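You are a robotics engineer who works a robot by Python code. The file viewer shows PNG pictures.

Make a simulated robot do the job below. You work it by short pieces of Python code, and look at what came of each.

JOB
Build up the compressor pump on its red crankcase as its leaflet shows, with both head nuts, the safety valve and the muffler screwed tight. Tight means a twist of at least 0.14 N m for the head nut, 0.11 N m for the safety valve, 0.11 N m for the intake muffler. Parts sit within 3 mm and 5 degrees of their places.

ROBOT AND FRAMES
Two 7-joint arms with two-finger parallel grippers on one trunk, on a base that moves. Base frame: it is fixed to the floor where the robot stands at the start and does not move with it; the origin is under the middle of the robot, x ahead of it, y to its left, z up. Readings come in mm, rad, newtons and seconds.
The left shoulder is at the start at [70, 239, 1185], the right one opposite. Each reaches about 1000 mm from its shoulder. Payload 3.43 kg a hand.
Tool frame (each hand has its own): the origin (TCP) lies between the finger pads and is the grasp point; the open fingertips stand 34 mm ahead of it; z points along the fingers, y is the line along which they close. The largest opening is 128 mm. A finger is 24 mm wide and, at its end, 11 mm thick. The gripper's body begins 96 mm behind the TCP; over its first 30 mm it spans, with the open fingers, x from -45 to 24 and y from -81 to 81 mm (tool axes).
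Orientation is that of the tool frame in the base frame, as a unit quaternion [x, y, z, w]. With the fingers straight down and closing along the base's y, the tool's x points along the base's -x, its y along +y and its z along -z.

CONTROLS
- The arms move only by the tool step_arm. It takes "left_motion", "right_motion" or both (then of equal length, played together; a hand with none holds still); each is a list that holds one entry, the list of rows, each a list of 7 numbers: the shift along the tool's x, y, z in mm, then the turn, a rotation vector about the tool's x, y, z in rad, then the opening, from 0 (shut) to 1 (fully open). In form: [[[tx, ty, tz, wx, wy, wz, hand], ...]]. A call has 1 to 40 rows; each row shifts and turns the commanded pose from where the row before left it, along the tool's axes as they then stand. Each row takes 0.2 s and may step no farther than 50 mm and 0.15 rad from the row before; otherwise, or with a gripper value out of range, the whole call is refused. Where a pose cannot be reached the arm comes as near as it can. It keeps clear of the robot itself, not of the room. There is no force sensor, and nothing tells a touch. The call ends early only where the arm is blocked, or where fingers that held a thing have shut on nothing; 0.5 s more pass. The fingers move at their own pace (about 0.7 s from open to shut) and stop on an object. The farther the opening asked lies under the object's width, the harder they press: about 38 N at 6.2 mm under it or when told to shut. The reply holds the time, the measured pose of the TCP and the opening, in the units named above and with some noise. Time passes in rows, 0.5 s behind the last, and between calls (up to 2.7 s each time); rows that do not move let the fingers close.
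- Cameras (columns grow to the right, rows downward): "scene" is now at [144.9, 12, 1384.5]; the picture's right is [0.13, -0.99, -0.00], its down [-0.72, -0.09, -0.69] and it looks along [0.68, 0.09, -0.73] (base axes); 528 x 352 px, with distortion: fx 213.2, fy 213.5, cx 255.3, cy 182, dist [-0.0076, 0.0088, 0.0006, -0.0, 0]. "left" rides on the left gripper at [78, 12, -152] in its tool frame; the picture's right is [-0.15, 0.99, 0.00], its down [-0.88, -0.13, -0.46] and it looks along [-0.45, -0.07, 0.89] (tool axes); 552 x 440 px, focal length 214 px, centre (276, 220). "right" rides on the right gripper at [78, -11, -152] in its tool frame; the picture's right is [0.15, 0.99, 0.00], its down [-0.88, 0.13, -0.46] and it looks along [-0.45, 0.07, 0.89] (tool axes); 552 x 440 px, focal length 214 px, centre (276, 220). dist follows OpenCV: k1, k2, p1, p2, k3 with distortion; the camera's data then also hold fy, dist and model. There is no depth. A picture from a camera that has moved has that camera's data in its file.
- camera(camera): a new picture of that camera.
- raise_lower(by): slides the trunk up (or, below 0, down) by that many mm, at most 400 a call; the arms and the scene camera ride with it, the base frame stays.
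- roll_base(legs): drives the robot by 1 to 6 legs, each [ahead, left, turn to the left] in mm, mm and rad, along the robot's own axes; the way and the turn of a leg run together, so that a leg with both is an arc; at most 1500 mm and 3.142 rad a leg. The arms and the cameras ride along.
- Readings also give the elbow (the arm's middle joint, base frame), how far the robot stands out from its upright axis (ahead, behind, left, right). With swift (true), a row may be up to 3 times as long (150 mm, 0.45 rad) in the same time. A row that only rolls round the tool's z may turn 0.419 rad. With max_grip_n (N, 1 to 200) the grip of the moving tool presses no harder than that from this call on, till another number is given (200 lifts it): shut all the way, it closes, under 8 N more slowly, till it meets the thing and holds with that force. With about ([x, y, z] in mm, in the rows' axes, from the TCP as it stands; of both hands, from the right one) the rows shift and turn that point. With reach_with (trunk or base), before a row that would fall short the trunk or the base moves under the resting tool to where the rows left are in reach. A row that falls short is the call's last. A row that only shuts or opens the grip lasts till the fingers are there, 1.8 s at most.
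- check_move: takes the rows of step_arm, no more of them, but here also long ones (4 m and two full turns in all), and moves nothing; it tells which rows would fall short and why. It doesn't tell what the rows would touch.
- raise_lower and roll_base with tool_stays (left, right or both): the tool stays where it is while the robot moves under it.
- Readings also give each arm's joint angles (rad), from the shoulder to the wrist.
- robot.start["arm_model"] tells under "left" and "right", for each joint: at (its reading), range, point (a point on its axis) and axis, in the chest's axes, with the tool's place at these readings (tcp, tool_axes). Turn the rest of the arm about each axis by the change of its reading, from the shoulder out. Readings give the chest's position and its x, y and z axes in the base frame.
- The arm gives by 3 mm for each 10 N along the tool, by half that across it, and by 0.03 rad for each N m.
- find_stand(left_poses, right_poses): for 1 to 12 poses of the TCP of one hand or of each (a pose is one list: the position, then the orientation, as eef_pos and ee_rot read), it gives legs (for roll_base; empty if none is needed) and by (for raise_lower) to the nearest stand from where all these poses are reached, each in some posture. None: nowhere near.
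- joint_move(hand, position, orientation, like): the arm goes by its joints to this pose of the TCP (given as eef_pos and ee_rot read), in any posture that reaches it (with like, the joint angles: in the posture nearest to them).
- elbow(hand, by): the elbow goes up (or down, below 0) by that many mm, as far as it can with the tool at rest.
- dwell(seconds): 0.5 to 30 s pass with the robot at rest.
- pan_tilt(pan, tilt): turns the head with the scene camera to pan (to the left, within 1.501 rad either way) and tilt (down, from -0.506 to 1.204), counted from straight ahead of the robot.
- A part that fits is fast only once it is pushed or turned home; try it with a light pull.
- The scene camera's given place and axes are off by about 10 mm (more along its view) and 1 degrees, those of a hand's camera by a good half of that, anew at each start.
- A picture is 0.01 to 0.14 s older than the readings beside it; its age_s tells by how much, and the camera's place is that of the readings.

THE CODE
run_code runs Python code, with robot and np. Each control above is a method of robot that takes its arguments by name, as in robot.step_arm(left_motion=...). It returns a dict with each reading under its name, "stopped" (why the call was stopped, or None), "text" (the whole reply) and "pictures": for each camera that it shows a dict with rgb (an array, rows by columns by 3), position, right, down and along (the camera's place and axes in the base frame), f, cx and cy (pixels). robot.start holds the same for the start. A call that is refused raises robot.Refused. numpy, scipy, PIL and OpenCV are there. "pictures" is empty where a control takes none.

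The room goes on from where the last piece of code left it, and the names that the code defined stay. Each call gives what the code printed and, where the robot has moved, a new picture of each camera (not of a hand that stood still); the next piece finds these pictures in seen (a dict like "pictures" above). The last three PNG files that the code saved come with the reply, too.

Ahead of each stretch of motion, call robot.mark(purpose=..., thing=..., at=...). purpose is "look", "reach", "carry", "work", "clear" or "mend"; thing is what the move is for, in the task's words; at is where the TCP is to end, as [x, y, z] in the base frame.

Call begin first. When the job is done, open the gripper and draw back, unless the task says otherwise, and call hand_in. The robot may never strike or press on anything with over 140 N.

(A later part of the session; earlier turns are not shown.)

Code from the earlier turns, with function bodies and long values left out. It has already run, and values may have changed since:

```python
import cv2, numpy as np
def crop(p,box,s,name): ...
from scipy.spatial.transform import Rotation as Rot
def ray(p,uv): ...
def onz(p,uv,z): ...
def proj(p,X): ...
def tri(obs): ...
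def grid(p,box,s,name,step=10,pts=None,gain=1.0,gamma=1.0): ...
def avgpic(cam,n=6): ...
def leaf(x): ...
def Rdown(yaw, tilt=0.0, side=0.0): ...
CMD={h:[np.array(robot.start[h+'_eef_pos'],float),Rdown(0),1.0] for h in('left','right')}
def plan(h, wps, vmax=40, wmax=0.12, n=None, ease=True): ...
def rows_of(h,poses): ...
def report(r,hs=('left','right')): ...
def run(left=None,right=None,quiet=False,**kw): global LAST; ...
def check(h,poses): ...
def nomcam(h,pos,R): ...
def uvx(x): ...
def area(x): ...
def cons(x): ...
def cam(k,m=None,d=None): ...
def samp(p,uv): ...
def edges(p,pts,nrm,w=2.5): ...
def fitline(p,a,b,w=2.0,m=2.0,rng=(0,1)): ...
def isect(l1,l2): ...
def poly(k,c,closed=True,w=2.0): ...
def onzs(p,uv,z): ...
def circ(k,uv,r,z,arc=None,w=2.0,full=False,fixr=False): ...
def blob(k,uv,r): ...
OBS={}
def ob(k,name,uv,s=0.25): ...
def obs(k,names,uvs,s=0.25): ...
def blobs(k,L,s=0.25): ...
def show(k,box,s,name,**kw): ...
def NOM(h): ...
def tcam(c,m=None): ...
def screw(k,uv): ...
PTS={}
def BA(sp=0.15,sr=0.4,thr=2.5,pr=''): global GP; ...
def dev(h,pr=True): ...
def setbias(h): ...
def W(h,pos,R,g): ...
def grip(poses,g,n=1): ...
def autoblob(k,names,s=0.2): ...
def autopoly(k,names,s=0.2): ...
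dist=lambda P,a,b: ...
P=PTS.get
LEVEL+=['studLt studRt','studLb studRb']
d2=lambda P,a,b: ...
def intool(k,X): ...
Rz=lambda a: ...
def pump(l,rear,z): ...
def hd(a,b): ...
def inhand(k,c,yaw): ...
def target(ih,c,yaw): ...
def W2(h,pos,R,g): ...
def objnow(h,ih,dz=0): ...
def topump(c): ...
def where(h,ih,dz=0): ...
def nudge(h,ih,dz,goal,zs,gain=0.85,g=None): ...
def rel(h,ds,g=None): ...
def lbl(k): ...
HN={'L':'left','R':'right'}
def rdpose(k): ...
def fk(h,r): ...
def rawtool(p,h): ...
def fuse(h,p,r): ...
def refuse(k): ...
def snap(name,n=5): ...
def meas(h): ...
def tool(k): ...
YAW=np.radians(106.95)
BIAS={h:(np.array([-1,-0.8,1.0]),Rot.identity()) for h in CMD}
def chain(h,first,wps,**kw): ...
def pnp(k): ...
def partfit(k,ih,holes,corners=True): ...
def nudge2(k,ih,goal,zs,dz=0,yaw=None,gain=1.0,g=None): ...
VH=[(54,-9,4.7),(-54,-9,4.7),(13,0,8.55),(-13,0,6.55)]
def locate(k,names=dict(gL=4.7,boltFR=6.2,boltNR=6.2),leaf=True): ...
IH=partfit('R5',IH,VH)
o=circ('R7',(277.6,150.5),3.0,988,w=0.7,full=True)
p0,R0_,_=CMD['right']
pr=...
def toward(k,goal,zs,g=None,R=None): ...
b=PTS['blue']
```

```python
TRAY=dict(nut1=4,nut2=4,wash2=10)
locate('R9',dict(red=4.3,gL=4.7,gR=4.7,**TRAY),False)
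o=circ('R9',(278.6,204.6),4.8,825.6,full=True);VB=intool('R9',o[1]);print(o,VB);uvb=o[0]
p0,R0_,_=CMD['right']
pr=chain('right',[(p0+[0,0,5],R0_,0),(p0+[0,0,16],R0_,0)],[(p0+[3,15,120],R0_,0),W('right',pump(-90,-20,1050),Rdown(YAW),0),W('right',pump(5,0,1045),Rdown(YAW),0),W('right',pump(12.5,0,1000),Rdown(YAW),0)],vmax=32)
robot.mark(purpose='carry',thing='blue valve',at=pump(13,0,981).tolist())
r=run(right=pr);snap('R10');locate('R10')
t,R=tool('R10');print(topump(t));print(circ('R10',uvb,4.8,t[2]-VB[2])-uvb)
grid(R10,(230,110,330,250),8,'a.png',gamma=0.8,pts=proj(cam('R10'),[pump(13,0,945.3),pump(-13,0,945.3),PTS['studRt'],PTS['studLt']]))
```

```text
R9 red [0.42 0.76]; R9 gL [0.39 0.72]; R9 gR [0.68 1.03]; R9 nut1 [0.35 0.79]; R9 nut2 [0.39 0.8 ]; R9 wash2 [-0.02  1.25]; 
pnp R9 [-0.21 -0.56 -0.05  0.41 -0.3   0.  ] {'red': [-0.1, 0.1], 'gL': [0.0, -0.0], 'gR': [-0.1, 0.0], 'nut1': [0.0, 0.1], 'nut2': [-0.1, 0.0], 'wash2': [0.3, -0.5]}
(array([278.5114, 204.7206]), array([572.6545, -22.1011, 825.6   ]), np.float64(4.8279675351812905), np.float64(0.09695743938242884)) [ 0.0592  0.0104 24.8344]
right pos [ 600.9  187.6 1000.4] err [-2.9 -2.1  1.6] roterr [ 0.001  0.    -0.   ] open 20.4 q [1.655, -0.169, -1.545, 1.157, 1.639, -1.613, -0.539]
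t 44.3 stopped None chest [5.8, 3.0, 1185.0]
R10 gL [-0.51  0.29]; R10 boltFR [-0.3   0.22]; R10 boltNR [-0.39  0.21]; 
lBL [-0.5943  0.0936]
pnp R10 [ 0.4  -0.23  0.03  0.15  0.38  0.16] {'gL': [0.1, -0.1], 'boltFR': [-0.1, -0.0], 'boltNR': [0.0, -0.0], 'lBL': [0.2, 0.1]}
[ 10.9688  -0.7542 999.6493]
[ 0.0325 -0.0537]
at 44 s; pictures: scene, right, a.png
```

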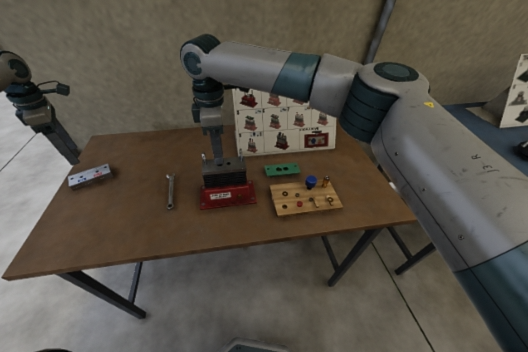

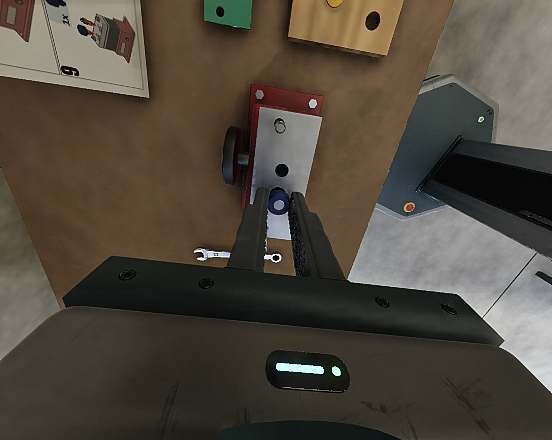

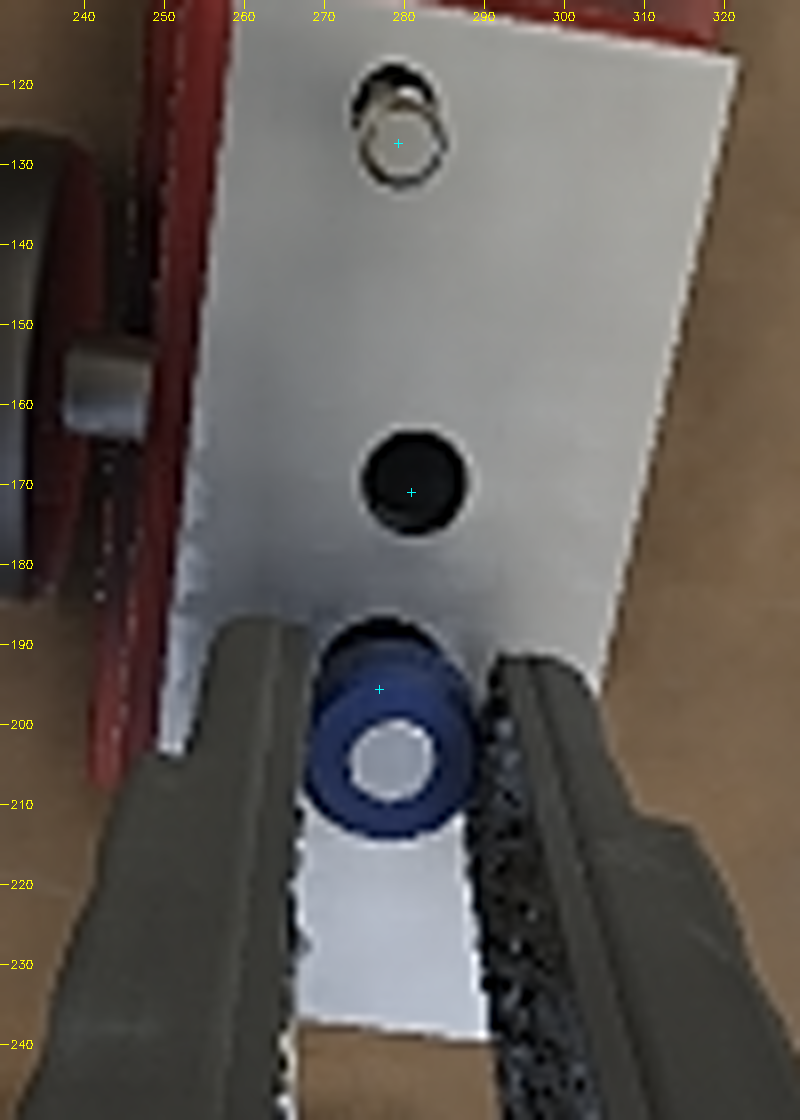

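```python
ZP=945.3
o=circ('R10',(281.3,169.8),6.55,ZP,full=True);print(topump(o[1]),o[2]);HS=o[1]
o=circ('R10',(277.5,194.5),8.55,ZP,arc=[(235,315)],fixr=True,full=True);print(topump(o[1]))
o=circ('R10',(279.7,127.7),3.1,988,w=0.7,full=True);print('stud',topump(o[1]),o[2])
print('tray hole',circ('R10',(373,20.5),8.5,814.5,full=True))
PTS['psmall']=HS
HB=pump(topump(HS)[0]+26,topump(HS)[1],ZP)
IV=(VB,tool('R9')[1].inv()*Rz(YAW))
r=run(right=nudge2('R10',IV,HB,[950,947],dz=-20.5,gain=0.9),quiet=True)
snap('R11');locate('R11',dict(psmall=6.55,gL=4.7,boltFR=6.2,boltNR=6.2));print(topump(tool('R11')[0]),topump(HB));dev('right')
```

```text
[-14.0461  -0.2325 945.3   ] 6.523254904449398
[ 11.8647  -0.1537 945.3   ]
stud [-54.0367   8.6998 988.    ] 2.7978657540718546
tray hole (array([372.2795,  20.5977]), array([572.8711, -22.0573, 814.5   ]), np.float64(8.880359589450304), np.float64(0.08756676452889245))
nudge [0.21 1.09] 0 z 954.31
R11 psmall [-0.97 -0.4 ]; R11 gL [-0.82  0.12]; R11 boltFR [-0.62 -0.11]; R11 boltNR [-0.67 -0.14]; 
lBL [-0.8315 -0.1572]
pnp R11 [ 0.78  0.28 -0.14  0.14  0.37  0.28] {'psmall': [0.1, 0.2], 'gL': [0.0, -0.2], 'boltFR': [-0.1, -0.0], 'boltNR': [-0.0, 0.0], 'lBL': [0.2, 0.1]}
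[ 12.2194  -0.5678 992.7855] [ 11.9539  -0.2325 945.3   ]
right true [602.55 188.45 992.54] ypr [1.8697 0.0007 0.0009] dev [-1.43 -2.32  1.06] [ 0.0001  0.0007 -0.001 ] dev-bias [ 0.17 -1.32 -0.14]
at 45 s; pictures: scene, right
```

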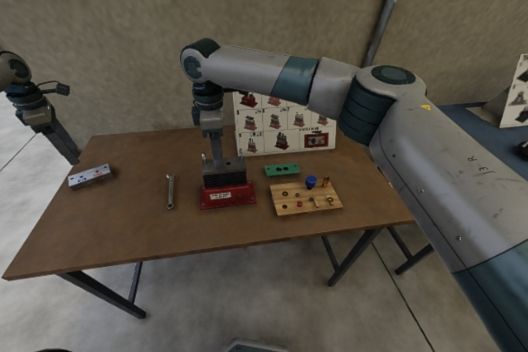

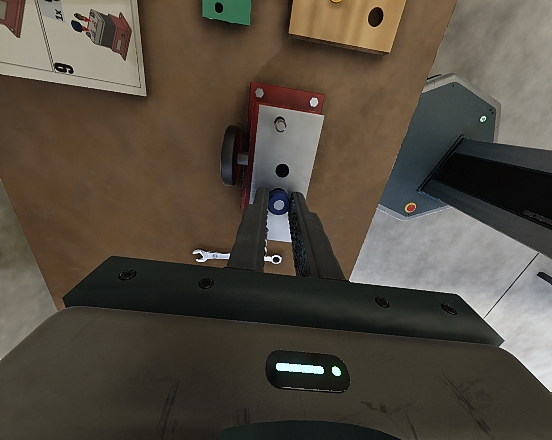

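```python
PUMPF=dict(psmall=6.55,gL=4.7,boltFR=6.2,boltNR=6.2)
robot.mark(purpose='work',thing='blue valve',at=[HB[0],HB[1],981])
r=run(right=toward('R11',HB,[990.5,987,983.5,980.5,978]),quiet=True)
snap('R12');locate('R12',PUMPF);t,R=tool('R12');print(topump(t));dev('right');print(circ('R12',uvb,4.8,t[2]-VB[2])-uvb)
grid(R12,(230,110,330,250),8,'a.png',gamma=0.8)
```

```text
toward [ 0.4  -0.16] 992.79
R12 psmall [-0.44  0.74]; R12 gL [-0.45  1.06]; R12 boltFR [-0.39  1.03]; R12 boltNR [-0.63  0.75]; 
lBL [-0.4185  0.8641]
pnp R12 [ 0.37 -0.56 -0.31  0.66  0.42  0.47] {'psmall': [-0.1, 0.1], 'gL': [0.0, 0.0], 'boltFR': [-0.0, -0.3], 'boltNR': [0.1, -0.0], 'lBL': [0.1, -0.1]}
[ 12.5619  -0.6193 980.0077]
right true [601.65 189.42 980.03] ypr [ 1.8699  0.0012 -0.0009] dev [-2.73 -1.19  3.33] [ 0.0002 -0.0012 -0.0007] dev-bias [-1.13 -0.19  2.13]
[ 0.0267 -0.0521]
at 46 s; pictures: scene, right, a.png
```

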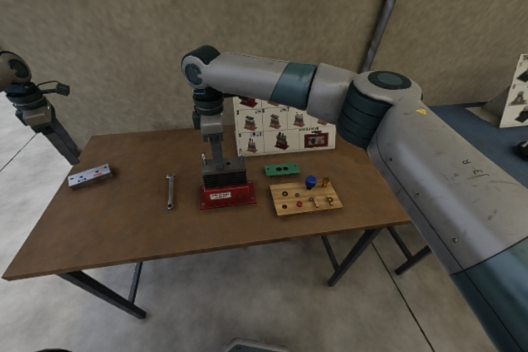

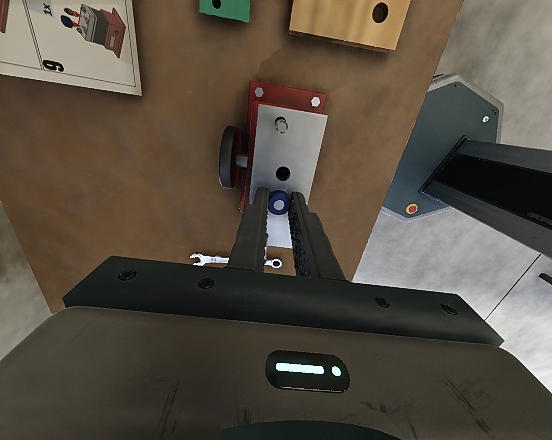

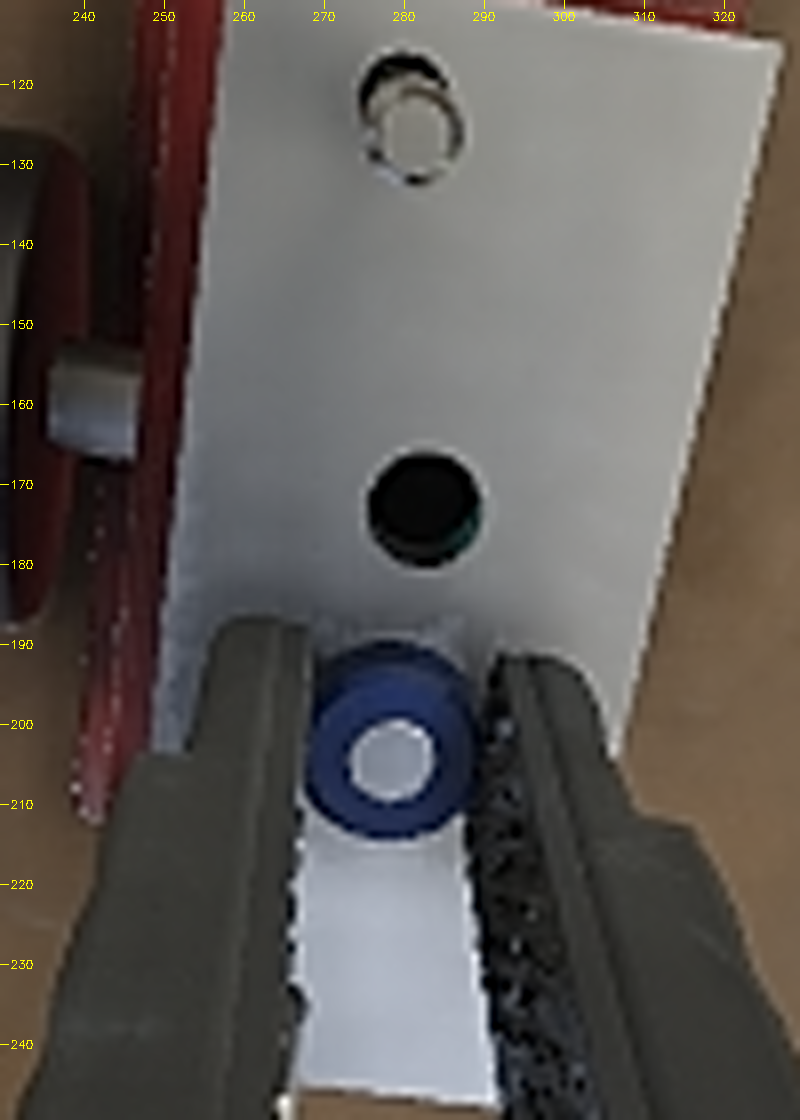

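```python
r=run(right=rel('right',[(0,0,-2),(0,0,-4)]),quiet=True)
snap('R13');locate('R13',PUMPF);t,R=tool('R13');print(topump(t));dev('right');print(circ('R13',uvb,4.8,t[2]-VB[2])-uvb)
```

```text
R13 psmall [-0.39  1.02]; R13 gL [-0.22  0.75]; R13 boltFR [-0.13  0.87]; R13 boltNR [-0.34  0.72]; 
lBL [-0.2147  0.6975]
pnp R13 [ 0.26 -0.78 -0.07  0.28  0.19 -0.06] {'psmall': [0.1, -0.1], 'gL': [-0.0, 0.1], 'boltFR': [-0.1, -0.2], 'boltNR': [0.1, -0.0], 'lBL': [0.0, -0.0]}
[ 12.7036  -0.5285 979.9427]
right true [601.54 189.54 980.25] ypr [ 1.8695 -0.0001 -0.0013] dev [-2.83 -1.07  7.55] [ 0.0014 -0.0012 -0.0012] dev-bias [-1.23 -0.07  6.35]
[ 0.0235 -0.0609]
at 47 s; pictures: scene
```

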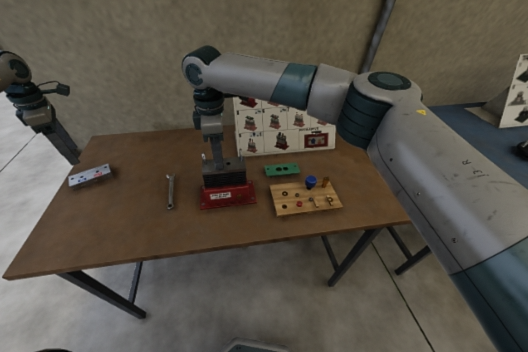

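```python
BIAS['right']=(np.array([-1.9,-1.0,1.6]),Rot.from_rotvec([0.0,0.0,-0.001]))
p0,R0_,_=CMD['right'];b=PTS['red']
robot.mark(purpose='clear',thing='blue valve',at=(p0+[0,0,65]).tolist())
run(right=[(p0+[0,0,5.5],R0_,0),(p0+[0,0,5.5],R0_,0.245)],quiet=True)
robot.mark(purpose='reach',thing='red valve',at=[b[0],b[1],851])
pr=plan('right',[(p0+[0,0,55],R0_,0.245),(p0+[-8,-90,68],R0_,0.245),W('right',[b[0],b[1]+10,935],Rdown(YAW),0.245),W('right',[b[0],b[1],869],Rdown(YAW),0.245)],vmax=33)
r=run(right=pr);dev('right');snap('R14');locate('R14',dict(red=4.3,gL=4.7,gR=4.7,**TRAY),False)
print(tool('R14')[0]-b)
```

```text
right pos [588.3 -70.3 867.7] err [-1.3 -1.5  0.3] roterr [0.001 0.002 0.003] open 31.2 q [1.475, 0.431, -1.651, 1.749, 1.461, -1.468, -0.541]
t 51.2 stopped None chest [6.3, 0.4, 1186.2]
right true [588.37 -70.61 867.84] ypr [1.869  0.0005 0.002 ] dev [-1.22 -1.81  0.44] [-0.0011  0.0018  0.0014] dev-bias [ 0.68 -0.81 -1.16]
R14 red [-0.86 -0.64]; R14 gL [-0.91 -0.79]; R14 gR [-1.03 -0.99]; R14 nut1 [-1.13 -0.82]; R14 nut2 [-0.94 -0.64]; R14 wash2 [-1.78 -0.36]; 
pnp R14 [ 0.92  0.61  0.05 -0.16  0.26 -0.51] {'red': [-0.1, -0.0], 'gL': [-0.0, 0.1], 'gR': [-0.1, 0.1], 'nut1': [0.1, 0.1], 'nut2': [-0.0, -0.0], 'wash2': [0.9, -0.3]}
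[-0.4406 -0.7009 42.3616]
at 51 s; pictures: scene, right
```

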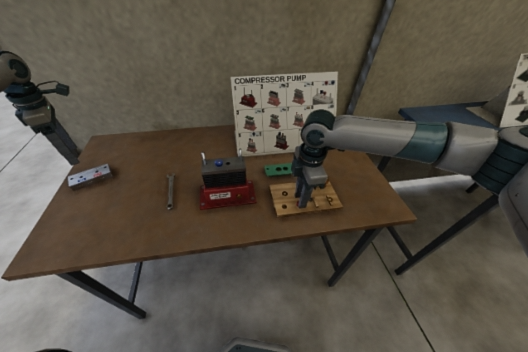

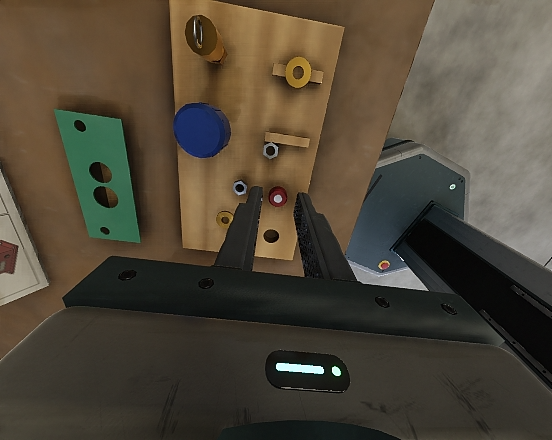

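```python
OBS.pop(('R14','wash2'));OBS.pop(('R9','wash2'))
r=run(right=grip(toward('R14',b,[857,850.8]),0));snap('R15')
locate('R15',dict(gL=4.7,gR=4.7,nut1=4,wash1=10),False)
o=circ('R15',uvb,4.1,825.6,full=True);VB=intool('R15',o[1]);print(o,VB);uvb=o[0];IV=(VB,tool('R15')[1].inv()*Rz(YAW))
if 15<r['right_opening']<21:
    p0,R0_,_=CMD['right'];HS=PTS['psmall']
    pr=chain('right',[(p0+[0,0,5],R0_,0),(p0+[0,0,16],R0_,0)],[(p0+[3,20,120],R0_,0),W('right',pump(-105,-15,1048),Rdown(YAW),0),W('right',pump(-22,0,1045),Rdown(YAW),0),W('right',[HS[0],HS[1],995],Rdown(YAW),0)],vmax=32)
    robot.mark(purpose='carry',thing='red valve',at=[HS[0],HS[1],981])
    r=run(right=pr);snap('R16');locate('R16')
    t,R=tool('R16');print(topump(t),topump(HS));print(circ('R16',uvb,4.1,t[2]-VB[2])-uvb)
    grid(R16,(230,120,330,250),8,'a.png',gamma=0.8,pts=proj(cam('R16'),[HS,PTS['studRt'],PTS['studLt']]))
grid(R15,(140,0,360,260),4,'b.png',gamma=0.7)
```

```text
toward [0.44 0.7 ] 868.09
right pos [588.1 -69.2 851.3] err [-1.9 -1.1  1.2] roterr [-0.002  0.001  0.001] open 17.6 q [1.452, 0.426, -1.662, 1.733, 1.438, -1.452, -0.546]
t 52.4 stopped None chest [6.1, 0.4, 1186.2]
R15 gL [-0.82  0.24]; R15 gR [-0.93  0.08]; R15 nut1 [-0.69  0.09]; R15 wash1 [-0.35 -0.2 ]; 
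pnp R15 [ 0.36 -0.16  0.38  0.09  0.21  0.08] {'gL': [0.1, -0.0], 'gR': [-0.0, -0.1], 'nut1': [0.2, -0.0], 'wash1': [-0.1, 0.1]}
(array([278.3126, 205.3357]), array([588.0274, -69.0164, 825.6   ]), np.float64(4.110026201953253), np.float64(0.10803761507619658)) [-1.0201  0.0123 25.9334]
right pos [610.  164.5 993.9] err [-1.6  0.3  0.5] roterr [-0.002  0.001  0.001] open 17.6 q [1.655, -0.115, -1.559, 1.208, 1.646, -1.602, -0.546]
t 56.2 stopped None chest [5.9, 3.3, 1184.8]
R16 gL [-0.63  1.08]; R16 boltFR [-0.7   0.69]; R16 boltNR [-0.97  0.66]; 
lBL [-0.5261  0.5418]
pnp R16 [ 0.83 -0.47 -0.56  0.55  0.51  0.17] {'gL': [-0.0, -0.1], 'boltFR': [0.0, -0.0], 'boltNR': [0.2, -0.0], 'lBL': [0.0, 0.1]}
[-14.065   -1.1005 994.8227] [-14.0461  -0.2325 945.3   ]
[ 0.0137 -0.0041]
at 56 s; pictures: scene, right, a.png, b.png
```

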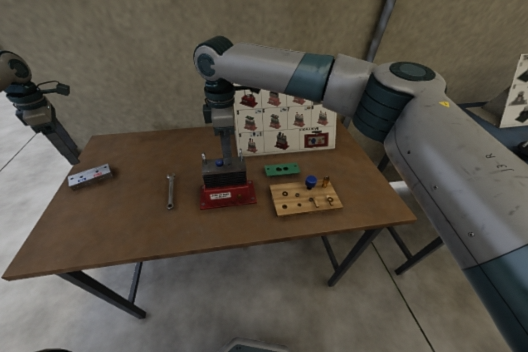

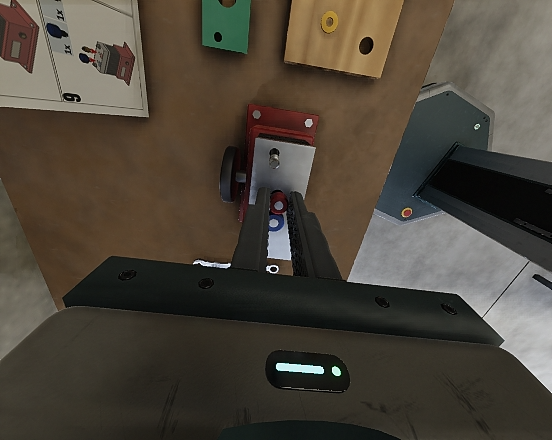

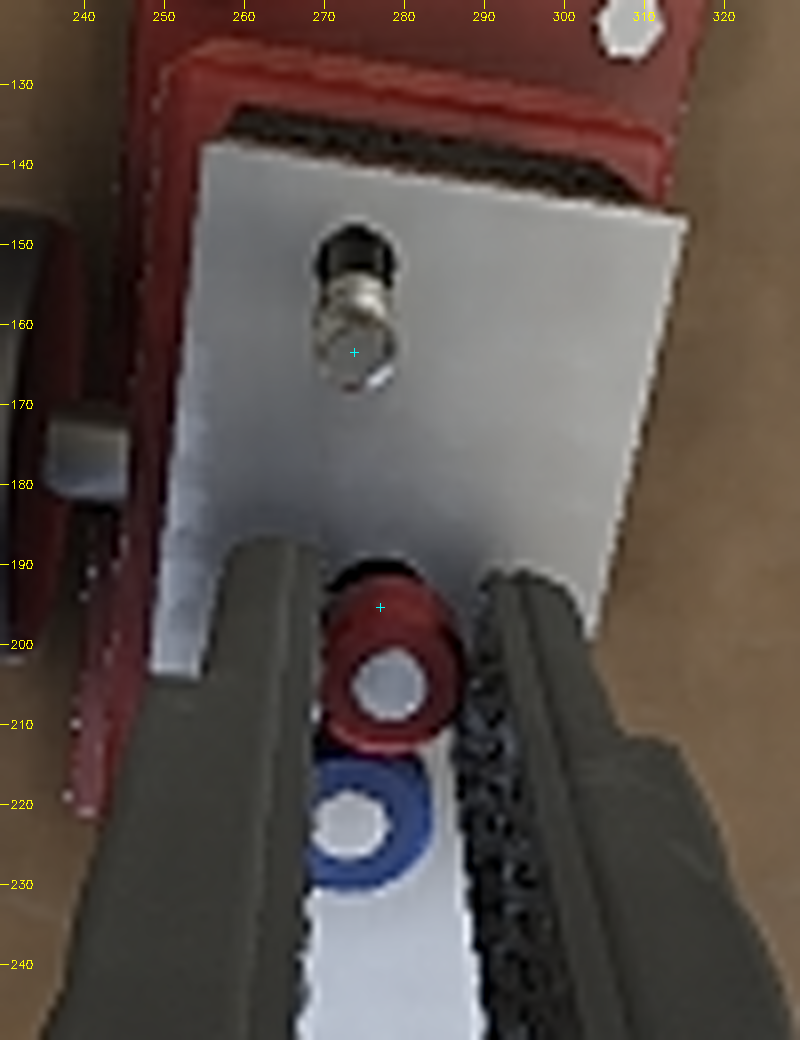

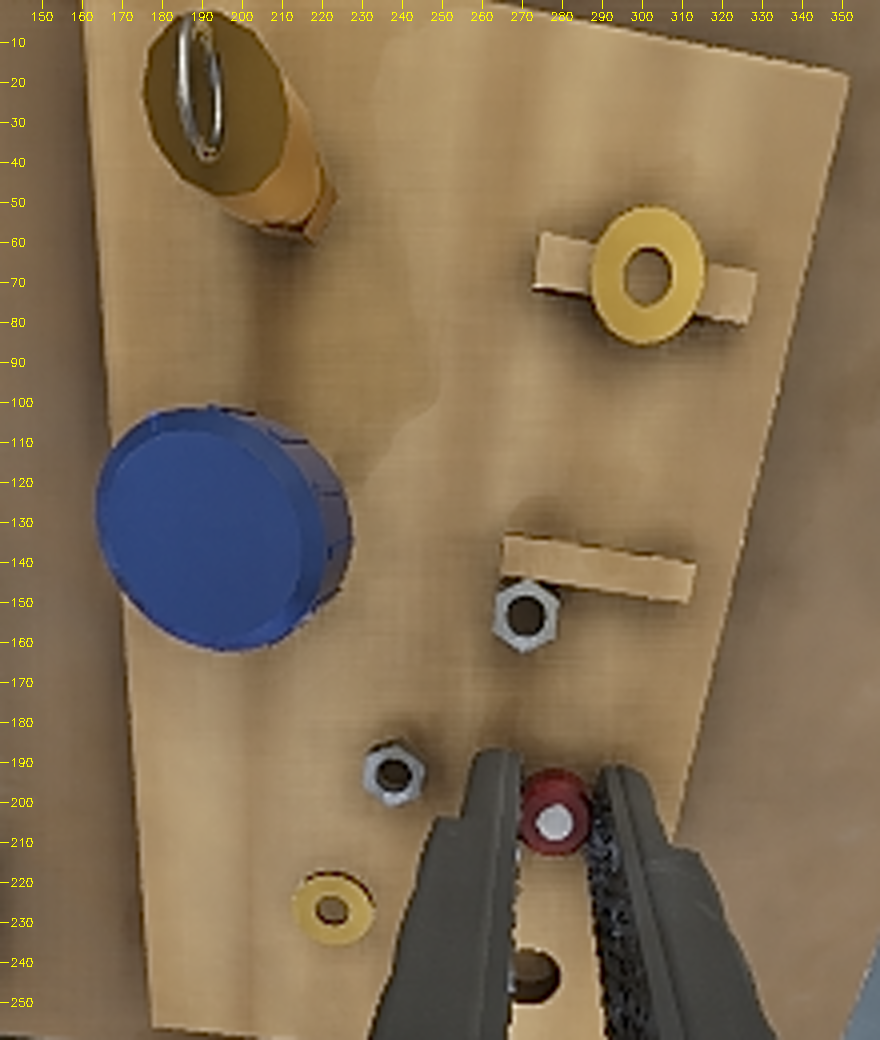

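```python
c=poly('R16',[(250,195),(254.5,137.2),(315.3,146.6),(305,192)],False);C2=onzs(cam('R16'),c,ZP);print([topump(x).round(2) for x in C2])
print('blue',topump(circ('R16',(273,222.3),4.8,955.5,full=True)[1]))
m=topump(C2.mean(0));print(m)
robot.mark(purpose='work',thing='red valve',at=[HS[0],HS[1],981])
r=run(right=nudge2('R16',IV,HS,[947.5,945.5,942.5,939,935.5,933],dz=-20.5,gain=0.85),quiet=True)
snap('R17');locate('R17');t,R=tool('R17');print(topump(t));dev('right');print(circ('R17',uvb,4.1,t[2]-VB[2])-uvb)
grid(R17,(230,120,330,250),8,'a.png',gamma=0.8)
```

```text
[array([-66.2,  27.9, 945.3]), array([-66.1 , -27.98, 945.3 ])]
blue [ 12.2559  -0.1604 955.5   ]
[-66.1495  -0.039  945.3   ]
nudge [ 1.02 -0.48] 0 z 948.39
R17 gL [-0.67  0.63]; R17 boltFR [-0.77  0.46]; R17 boltNR [-0.75  0.4 ]; 
lBL [-0.7362  0.2947]
pnp R17 [ 0.75 -0.35 -0.2   0.34  0.54  0.13] {'gL': [-0.1, -0.1], 'boltFR': [0.1, -0.0], 'boltNR': [0.0, 0.0], 'lBL': [0.1, 0.1]}
[-15.3928   0.3992 981.7788]
right true [611.26 162.88 981.78] ypr [1.869  0.0008 0.0019] dev [-1.36 -0.85  3.76] [-0.0013  0.0016  0.0014] dev-bias [0.54 0.15 2.16]
[0.0114 0.0078]
at 58 s; pictures: scene, right, a.png
```

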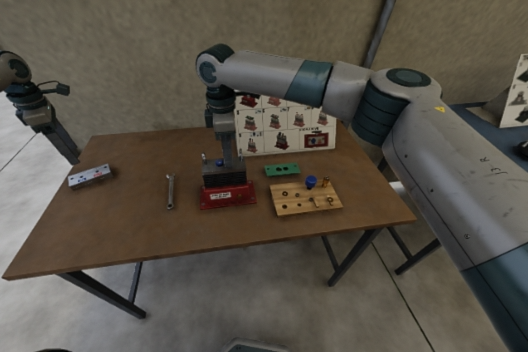

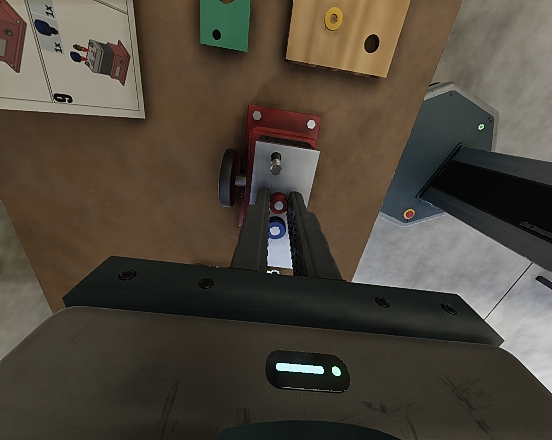

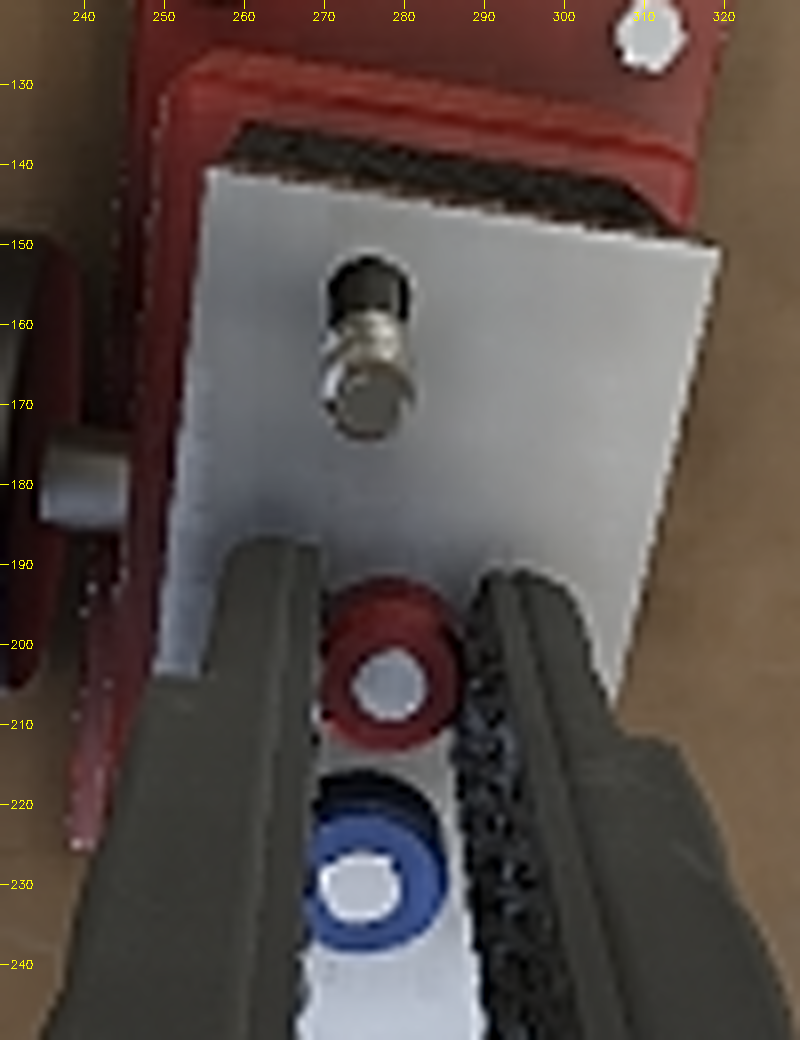

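```python
r=run(right=rel('right',[(0,0,-3)]),quiet=True);dev('right')
p0,R0_,_=CMD['right']
gc=np.mean([PTS[n] for n in('gkFL','gkFR','gkNL','gkNR')],0);gy=hd(P('gR'),P('gL'));print(gc,gy,[Rz(-gy).apply(P(n)-gc).round(2) for n in('gL','gR','gbig','gsmall')])
robot.mark(purpose='clear',thing='red valve',at=(p0+[0,0,65]).tolist())
run(right=[(p0+[0,0,5.5],R0_,0),(p0+[0,0,5.5],R0_,0.28)],quiet=True)
robot.mark(purpose='reach',thing='gasket',at=[gc[0],gc[1],844])
pr=plan('right',[(p0+[0,0,55],R0_,0.35),(p0+[55,-75,70],R0_,0.45),W('right',[gc[0]-5,gc[1]+5,945],Rdown(gy),0.56),W('right',[gc[0],gc[1],866],Rdown(gy),0.56)],vmax=33)
r=run(right=pr);dev('right');snap('R18')
for n,rr in(('gbig',12),('gsmall',10.5),('gL',4.7),('gR',4.7)): print(n,circ('R18',proj(cam('R18'),PTS[n]),rr,PTS[n][2],full=True)[1:])
grid(R18,(200,80,360,280),5,'a.png',gamma=0.8,pts=proj(cam('R18'),[PTS[n] for n in 'gkFL gkFR gkNL gkNR gL gR gbig gsmall'.split()]))
grid(R18,(350,40,552,280),5,'b.png',gamma=0.7)
```

```text
right true [611.07 162.73 981.69] ypr [ 1.8686 -0.0006  0.0018] dev [-1.54 -1.    6.68] [0.0001 0.0019 0.001 ] dev-bias [ 0.36 -0.    5.08]
[750.3317  -3.5603 814.9305] 1.8698456372062158 [array([53.93, -8.95, -0.  ]), array([-54.07,  -8.95,   0.01]), array([12.9 ,  0.1 ,  0.01]), array([-13.01,   0.1 ,   0.01])]
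right pos [751.4  -5.9 865.1] err [-0.8 -3.3  0.7] roterr [ 0.001  0.002 -0.001] open 71.5 q [1.477, 0.063, -1.627, 0.892, 1.536, -1.461, -1.037]
t 61.9 stopped None chest [5.5, 3.5, 1184.2]
right true [750.99  -5.34 865.4 ] ypr [ 1.8714 -0.0009  0.0025] dev [-1.24 -2.78  1.  ] [0.0001 0.0027 0.0005] dev-bias [ 0.66 -1.78 -0.6 ]
gbig (array([746.5671,   8.5421, 814.9392]), np.float64(11.949868050310851), np.float64(0.0962162262168853))
gsmall (array([754.2188, -16.2079, 814.9385]), np.float64(10.555782821783046), np.float64(0.09829399329637578))
gL (array([743.1208,  50.3814, 814.9277]), np.float64(4.810147201746626), np.float64(0.0722164388270694))
gR (array([774.872 , -52.6184, 814.9451]), np.float64(4.830551613910935), np.float64(0.07178476153277336))
at 62 s; pictures: scene, right, a.png, b.png
```

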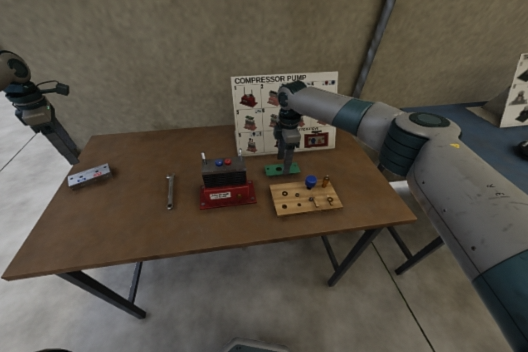

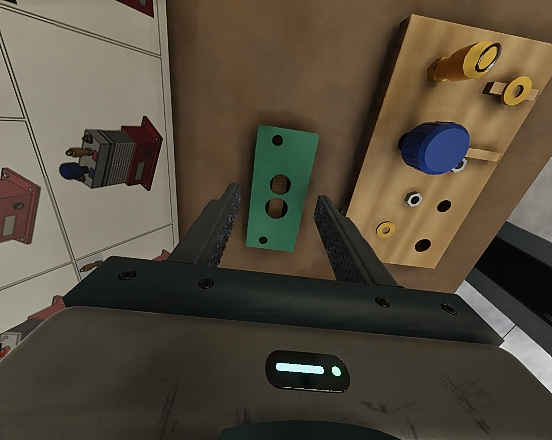

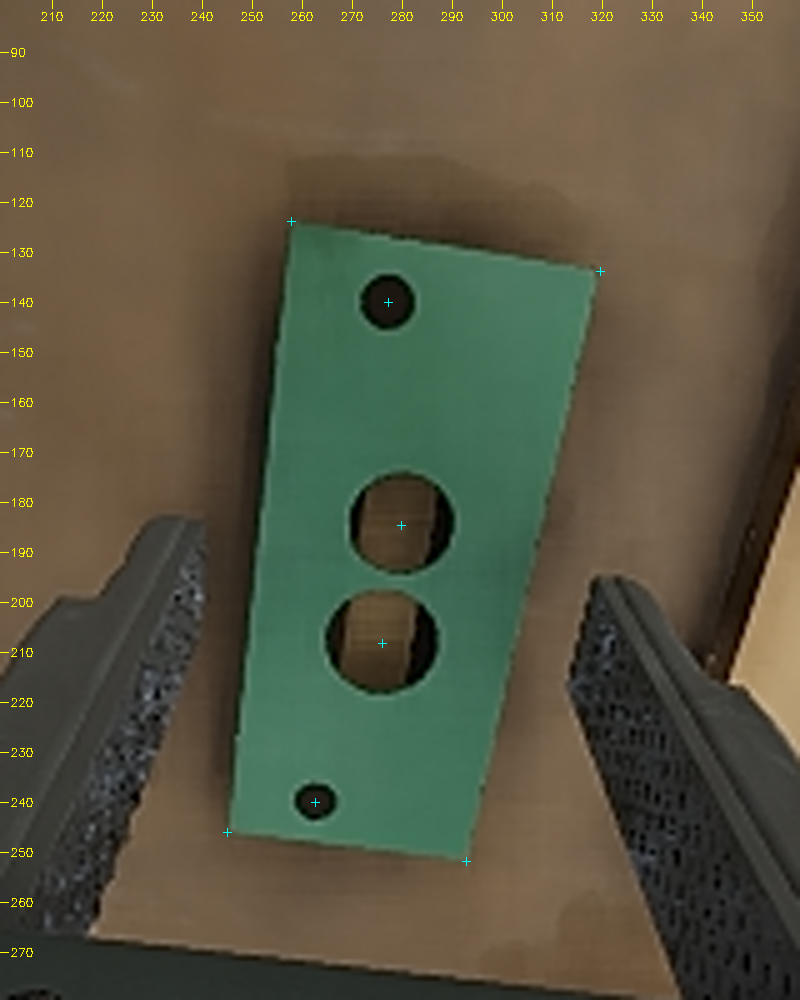

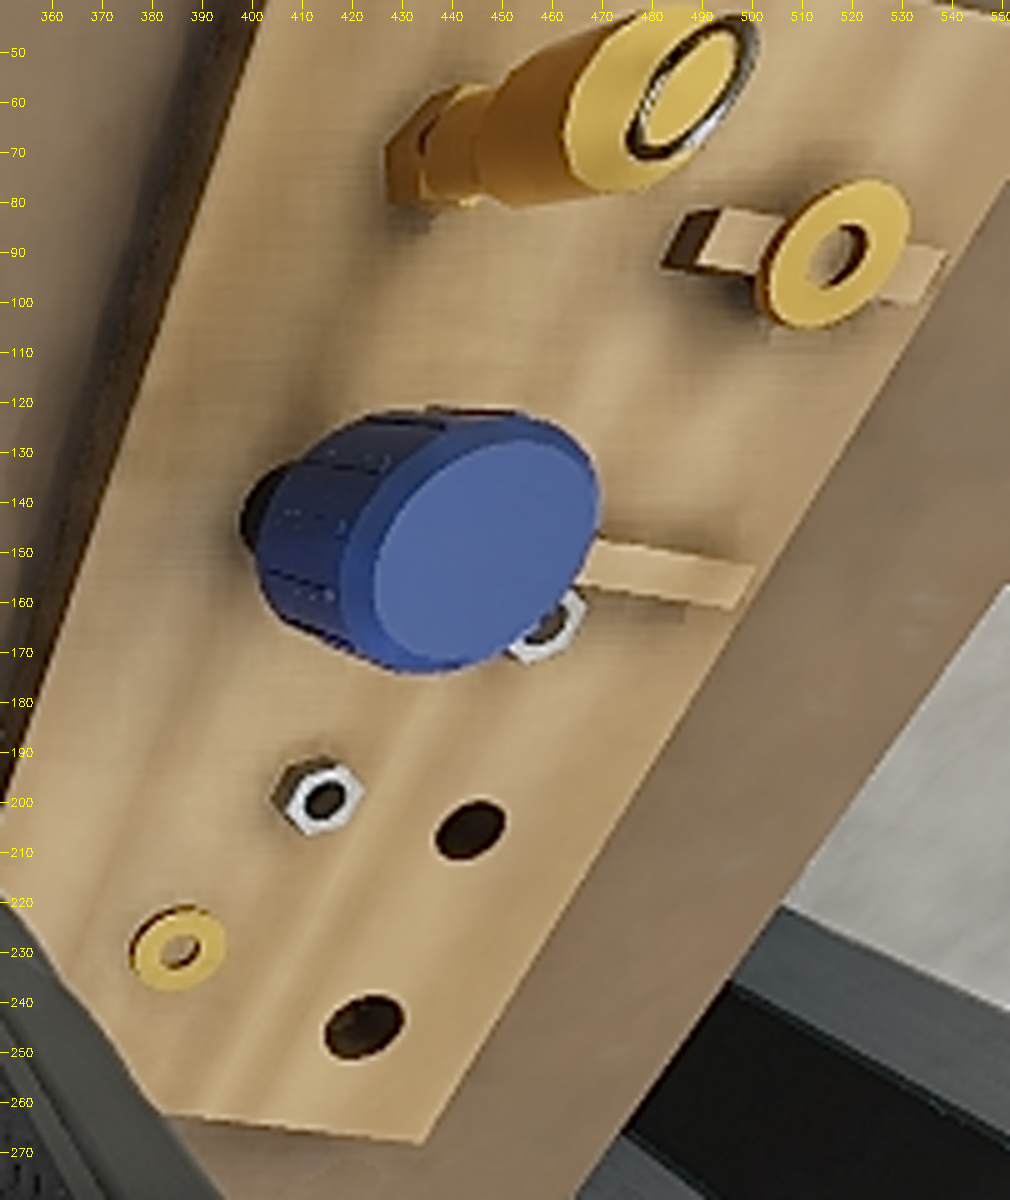

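```python
PTS['thB']=np.array([572.9,-22.05,814.5]);PTS['thR']=np.array([587.7,-69.8,814.5]);LEVEL[4]+=' thB thR'
autoblob('R18',dict(gL=4.8,gR=4.8,gbig=12,gsmall=10.5,thB=8.9,thR=6.9,nut2=4,wash1=10))
for k in('R10','R14','R16'): autoblob(k,dict(thB=8.9))
for k in('R11','R12','R13','R17','R5'):
    for key in[x for x in OBS if x[0]==k]: OBS.pop(key)
ob('R10','studRt',circ('R10',(279.7,127.7),3.1,988,w=0.7),0.25)
BA(pr='thB thR wash1 wash2 nut1 nut2 studLt studRt piston gL');CC=PTS['piston'][:2].copy()
robot.mark(purpose='reach',thing='gasket',at=[gc[0],gc[1],844.6])
r=run(right=grip(toward('R18',gc,[853,844.6]),0),max_grip_n=25);snap('R19');locate('R19',dict(thB=8.9,thR=6.9,nut2=4),False)
GH=[(54,-9,4.8),(-54,-9,4.8),(13,0,12),(-13,0,10.5)]
IG=partfit('R19',inhand('R19',gc,gy),GH);print(IG[0],tool('R19')[0])
```

```text
R18 gL [-0.02 -0.19]; R18 gR [-0.04 -0.05]; R18 gbig [-0.03 -0.21]; R18 gsmall [-0.05 -0.23]; R18 thB [ 0.04 -0.12]; R18 thR [ 0.07 -0.11]; R18 nut2 [0.26 0.  ]; R18 wash1 [ 0.34 -0.38]; 
R10 thB [0.02 0.01]; 
R14 thB [0.07 0.1 ]; 
R16 thB [-0.29  0.16]; 
chi2 183 dof 517
S [  0.8    4.06   5.6   -4.58  -9.16 -17.26] [1.11 1.65 0.66 1.99 1.17 0.79]
L [-1.4   3.51 10.35  6.75 -3.67 -0.21] [0.12 0.26 0.54 0.75 0.61 0.55]
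R [-3.73  4.64 -1.77  9.1   7.8   1.63] [0.15 0.25 0.53 0.73 0.59 0.51]
GP [  11.68    0.49   33.67   23.07   29.1    53.01 -104.51]
off: [('L0', 'piston', [-0.2, 0.7]), ('L6', 'studRt', [0.3, 1.0]), ('R0', 'nut1', [0.0, 1.0])]
thB [573.  -21.8 814.3] [0.22 0.21 0.63]
thR [587.7 -69.6 814.3] [0.41 0.28 0.64]
wash1 [ 618.7 -169.8  824. ] [0.22 0.24 0.62]
wash2 [626.7 -20.7 816.5] [0.2  0.25 0.64]
nut1 [ 613.3 -107.2  821.2] [0.18 0.21 0.75]
nut2 [625.8 -62.  820.8] [0.18 0.21 0.65]
studLt [598.8 231.2 988.1] [0.25 0.25 0.68]
studRt [630.2 127.9 988.2] [0.16 0.22 0.68]
piston [605.8 176.9 910.7] [0.18 0.23 0.73]
gL [743.1  50.8 814.6] [0.18 0.21 0.59]
toward [-0.77  1.55] 865.46
right pos [749.7  -2.5 844. ] err [-1.8 -1.5  0.5] roterr [-0.     0.003  0.001] open 55.5 q [1.445, 0.051, -1.628, 0.869, 1.517, -1.44, -1.045]
t 63.8 stopped None chest [5.5, 3.6, 1184.1]
R19 thB [-0.22  0.85]; R19 thR [-0.24  0.92]; R19 nut2 [-0.24  0.94]; 
pnp R19 [ 0.14 -0.74 -0.08  0.31  0.1  -0.24] {'thB': [0.0, -0.1], 'thR': [0.0, -0.0], 'nut2': [0.0, -0.0]}
partfit shift [ 0.19  0.06  0.14 -0.08  3.57 -0.22] maxres 0.7 pump [-214.73   85.81  815.07] [ 0.003  -0.001   0.0034]
[ 0.873   0.021  29.5227] [750.3942  -2.6435 844.5918]
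at 64 s; pictures: scene, right
```

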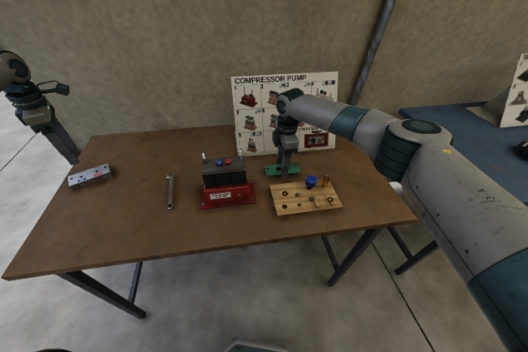

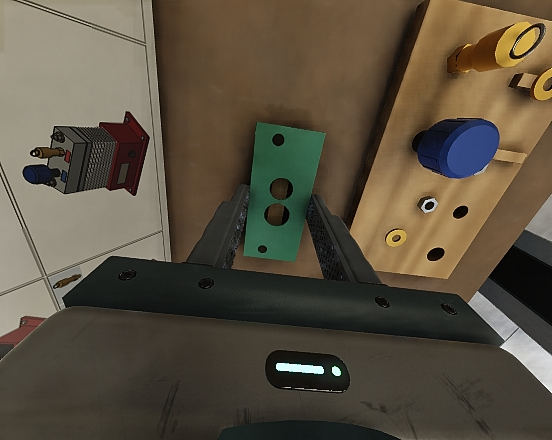

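```python
PUMPF=dict(thB=8.9,boltFR=6.2,boltNR=6.2)
p,R=target(IG,pump(0,0,995),YAW);p0,R0_,_=CMD['right']
pr=plan('right',[(p0+[-3,3,70],R0_,0),W('right',pump(-160,55,1025),R,0),W('right',pump(-30,8,1052),R,0),W('right',p+[0,0,10],R,0),W('right',p,R,0)],vmax=32)
robot.mark(purpose='carry',thing='gasket',at=(p-[0,0,45]).tolist())
r=run(right=pr);snap('R20');locate('R20',PUMPF);IG=partfit('R20',IG,GH)
grid(R20,(230,110,340,270),7,'a.png',gamma=0.8,pts=proj(cam('R20'),[PTS[n] for n in('studLt','studRt','boltFR','boltNR')]))
```

```text
right pos [ 606.4  176.3 1026.8] err [-1.1 -2.4  3.9] roterr [-0.001  0.001  0.001] open 55.5 q [1.688, -0.148, -1.515, 1.162, 1.662, -1.649, -0.553]
t 67.2 stopped None chest [5.6, 2.6, 1185.0]
R20 thB [-0.02 -0.33]; R20 boltFR [-0.11 -0.33]; R20 boltNR [-0.08 -0.2 ]; 
lBL [-0.3385 -0.3264]
pnp R20 [ 0.11  0.16  0.24 -0.24  0.2  -0.05] {'thB': [-0.0, -0.0], 'boltFR': [-0.0, 0.1], 'boltNR': [-0.0, -0.0], 'lBL': [0.1, 0.1]}
partfit shift [ 0.33 -0.16  0.65 -5.84  1.33  6.85] maxres 5.7 pump [ -1.86  -0.08 997.65] [0.0091 0.0045 0.0055]
at 67 s; pictures: scene, right, a.png
```

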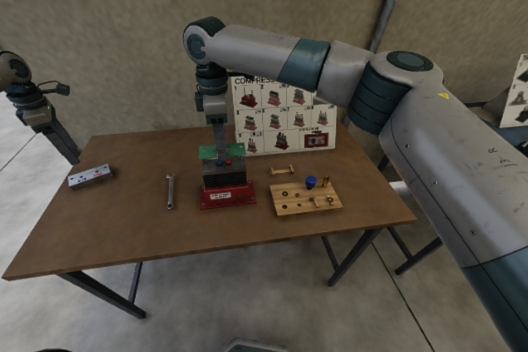

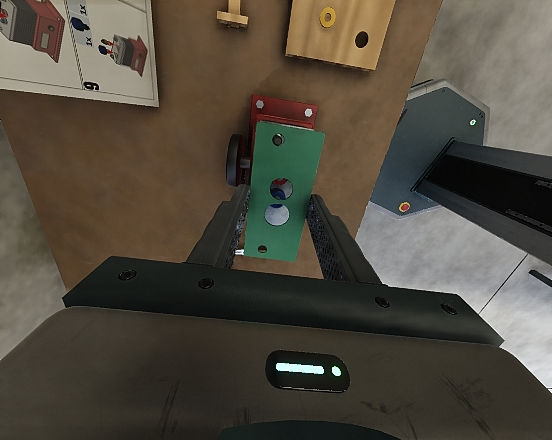

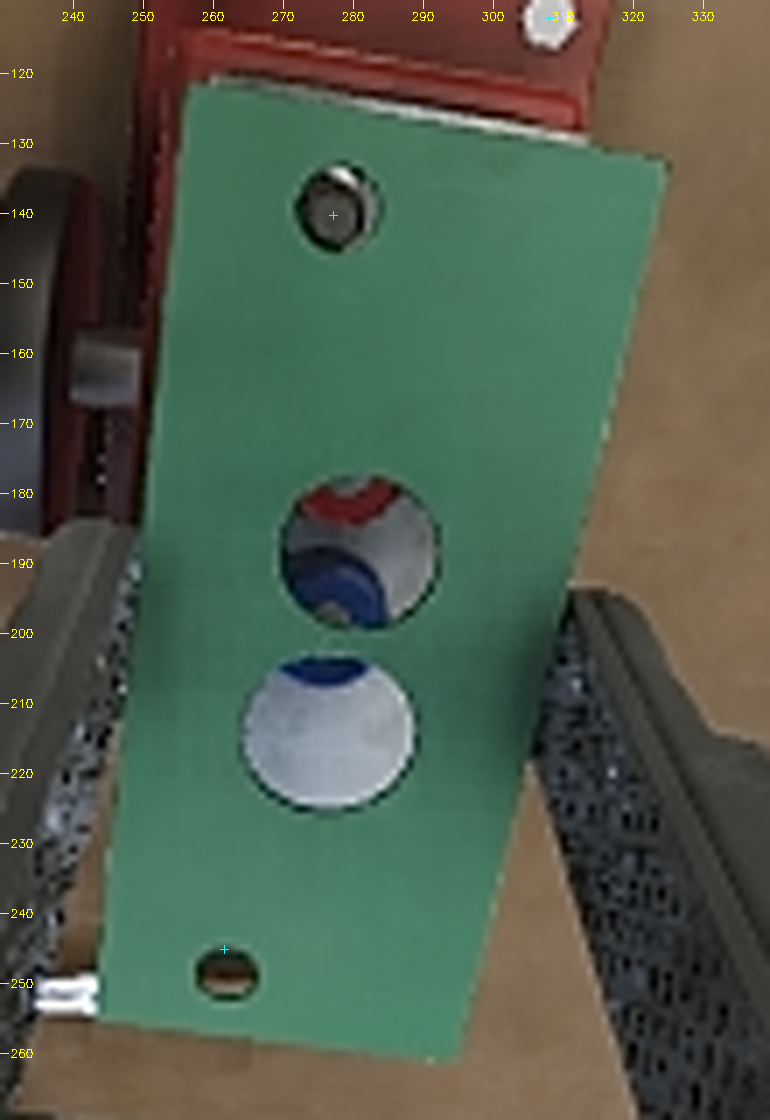

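```python
IG=partfit('R19',inhand('R19',gc,gy),GH);partfit('R20',IG,[GH[0],GH[2]])
r=run(right=nudge2('R20',IG,pump(0,0,0),[994,991.5],yaw=None,gain=0.9),quiet=True)
snap('R21');locate('R21',PUMPF);partfit('R21',IG,[GH[2]]);nudge2('R21',IG,pump(0,0,0),[0])
grid(R21,(230,110,340,270),7,'a.png',gamma=0.8,pts=proj(cam('R21'),[PTS[n] for n in('studLt','studRt','boltFR','boltNR')]))
```

```text
partfit shift [ 0.19  0.06  0.14 -0.08  3.57 -0.22] maxres 0.7 pump [-214.73   85.81  815.07] [ 0.003  -0.001   0.0034]
partfit shift [ 0.36 -1.03  1.52  5.08 -1.77 -0.17] maxres 1.8 pump [ -2.7   -0.3  998.52] [ 0.0021 -0.005  -0.0007]
nudge [-0.12  1.48] 0 z 997.0
R21 thB [0.26 0.46]; R21 boltFR [0.14 0.33]; R21 boltNR [0.11 0.34]; 
lBL [0.0325 0.1286]
pnp R21 [-0.15 -0.35  0.    0.24  0.07 -0.34] {'thB': [-0.1, -0.1], 'boltFR': [-0.0, -0.0], 'boltNR': [0.0, -0.0], 'lBL': [0.1, 0.1]}
partfit shift [ 0.02 -0.13 -0.41  4.92  1.63 -1.3 ] maxres 1.0 pump [  0.54   0.04 990.12] [ 0.0014 -0.0057  0.0028]
nudge [ 0.13 -0.66] 0 z 990.53
at 68 s; pictures: scene, right, a.png
```

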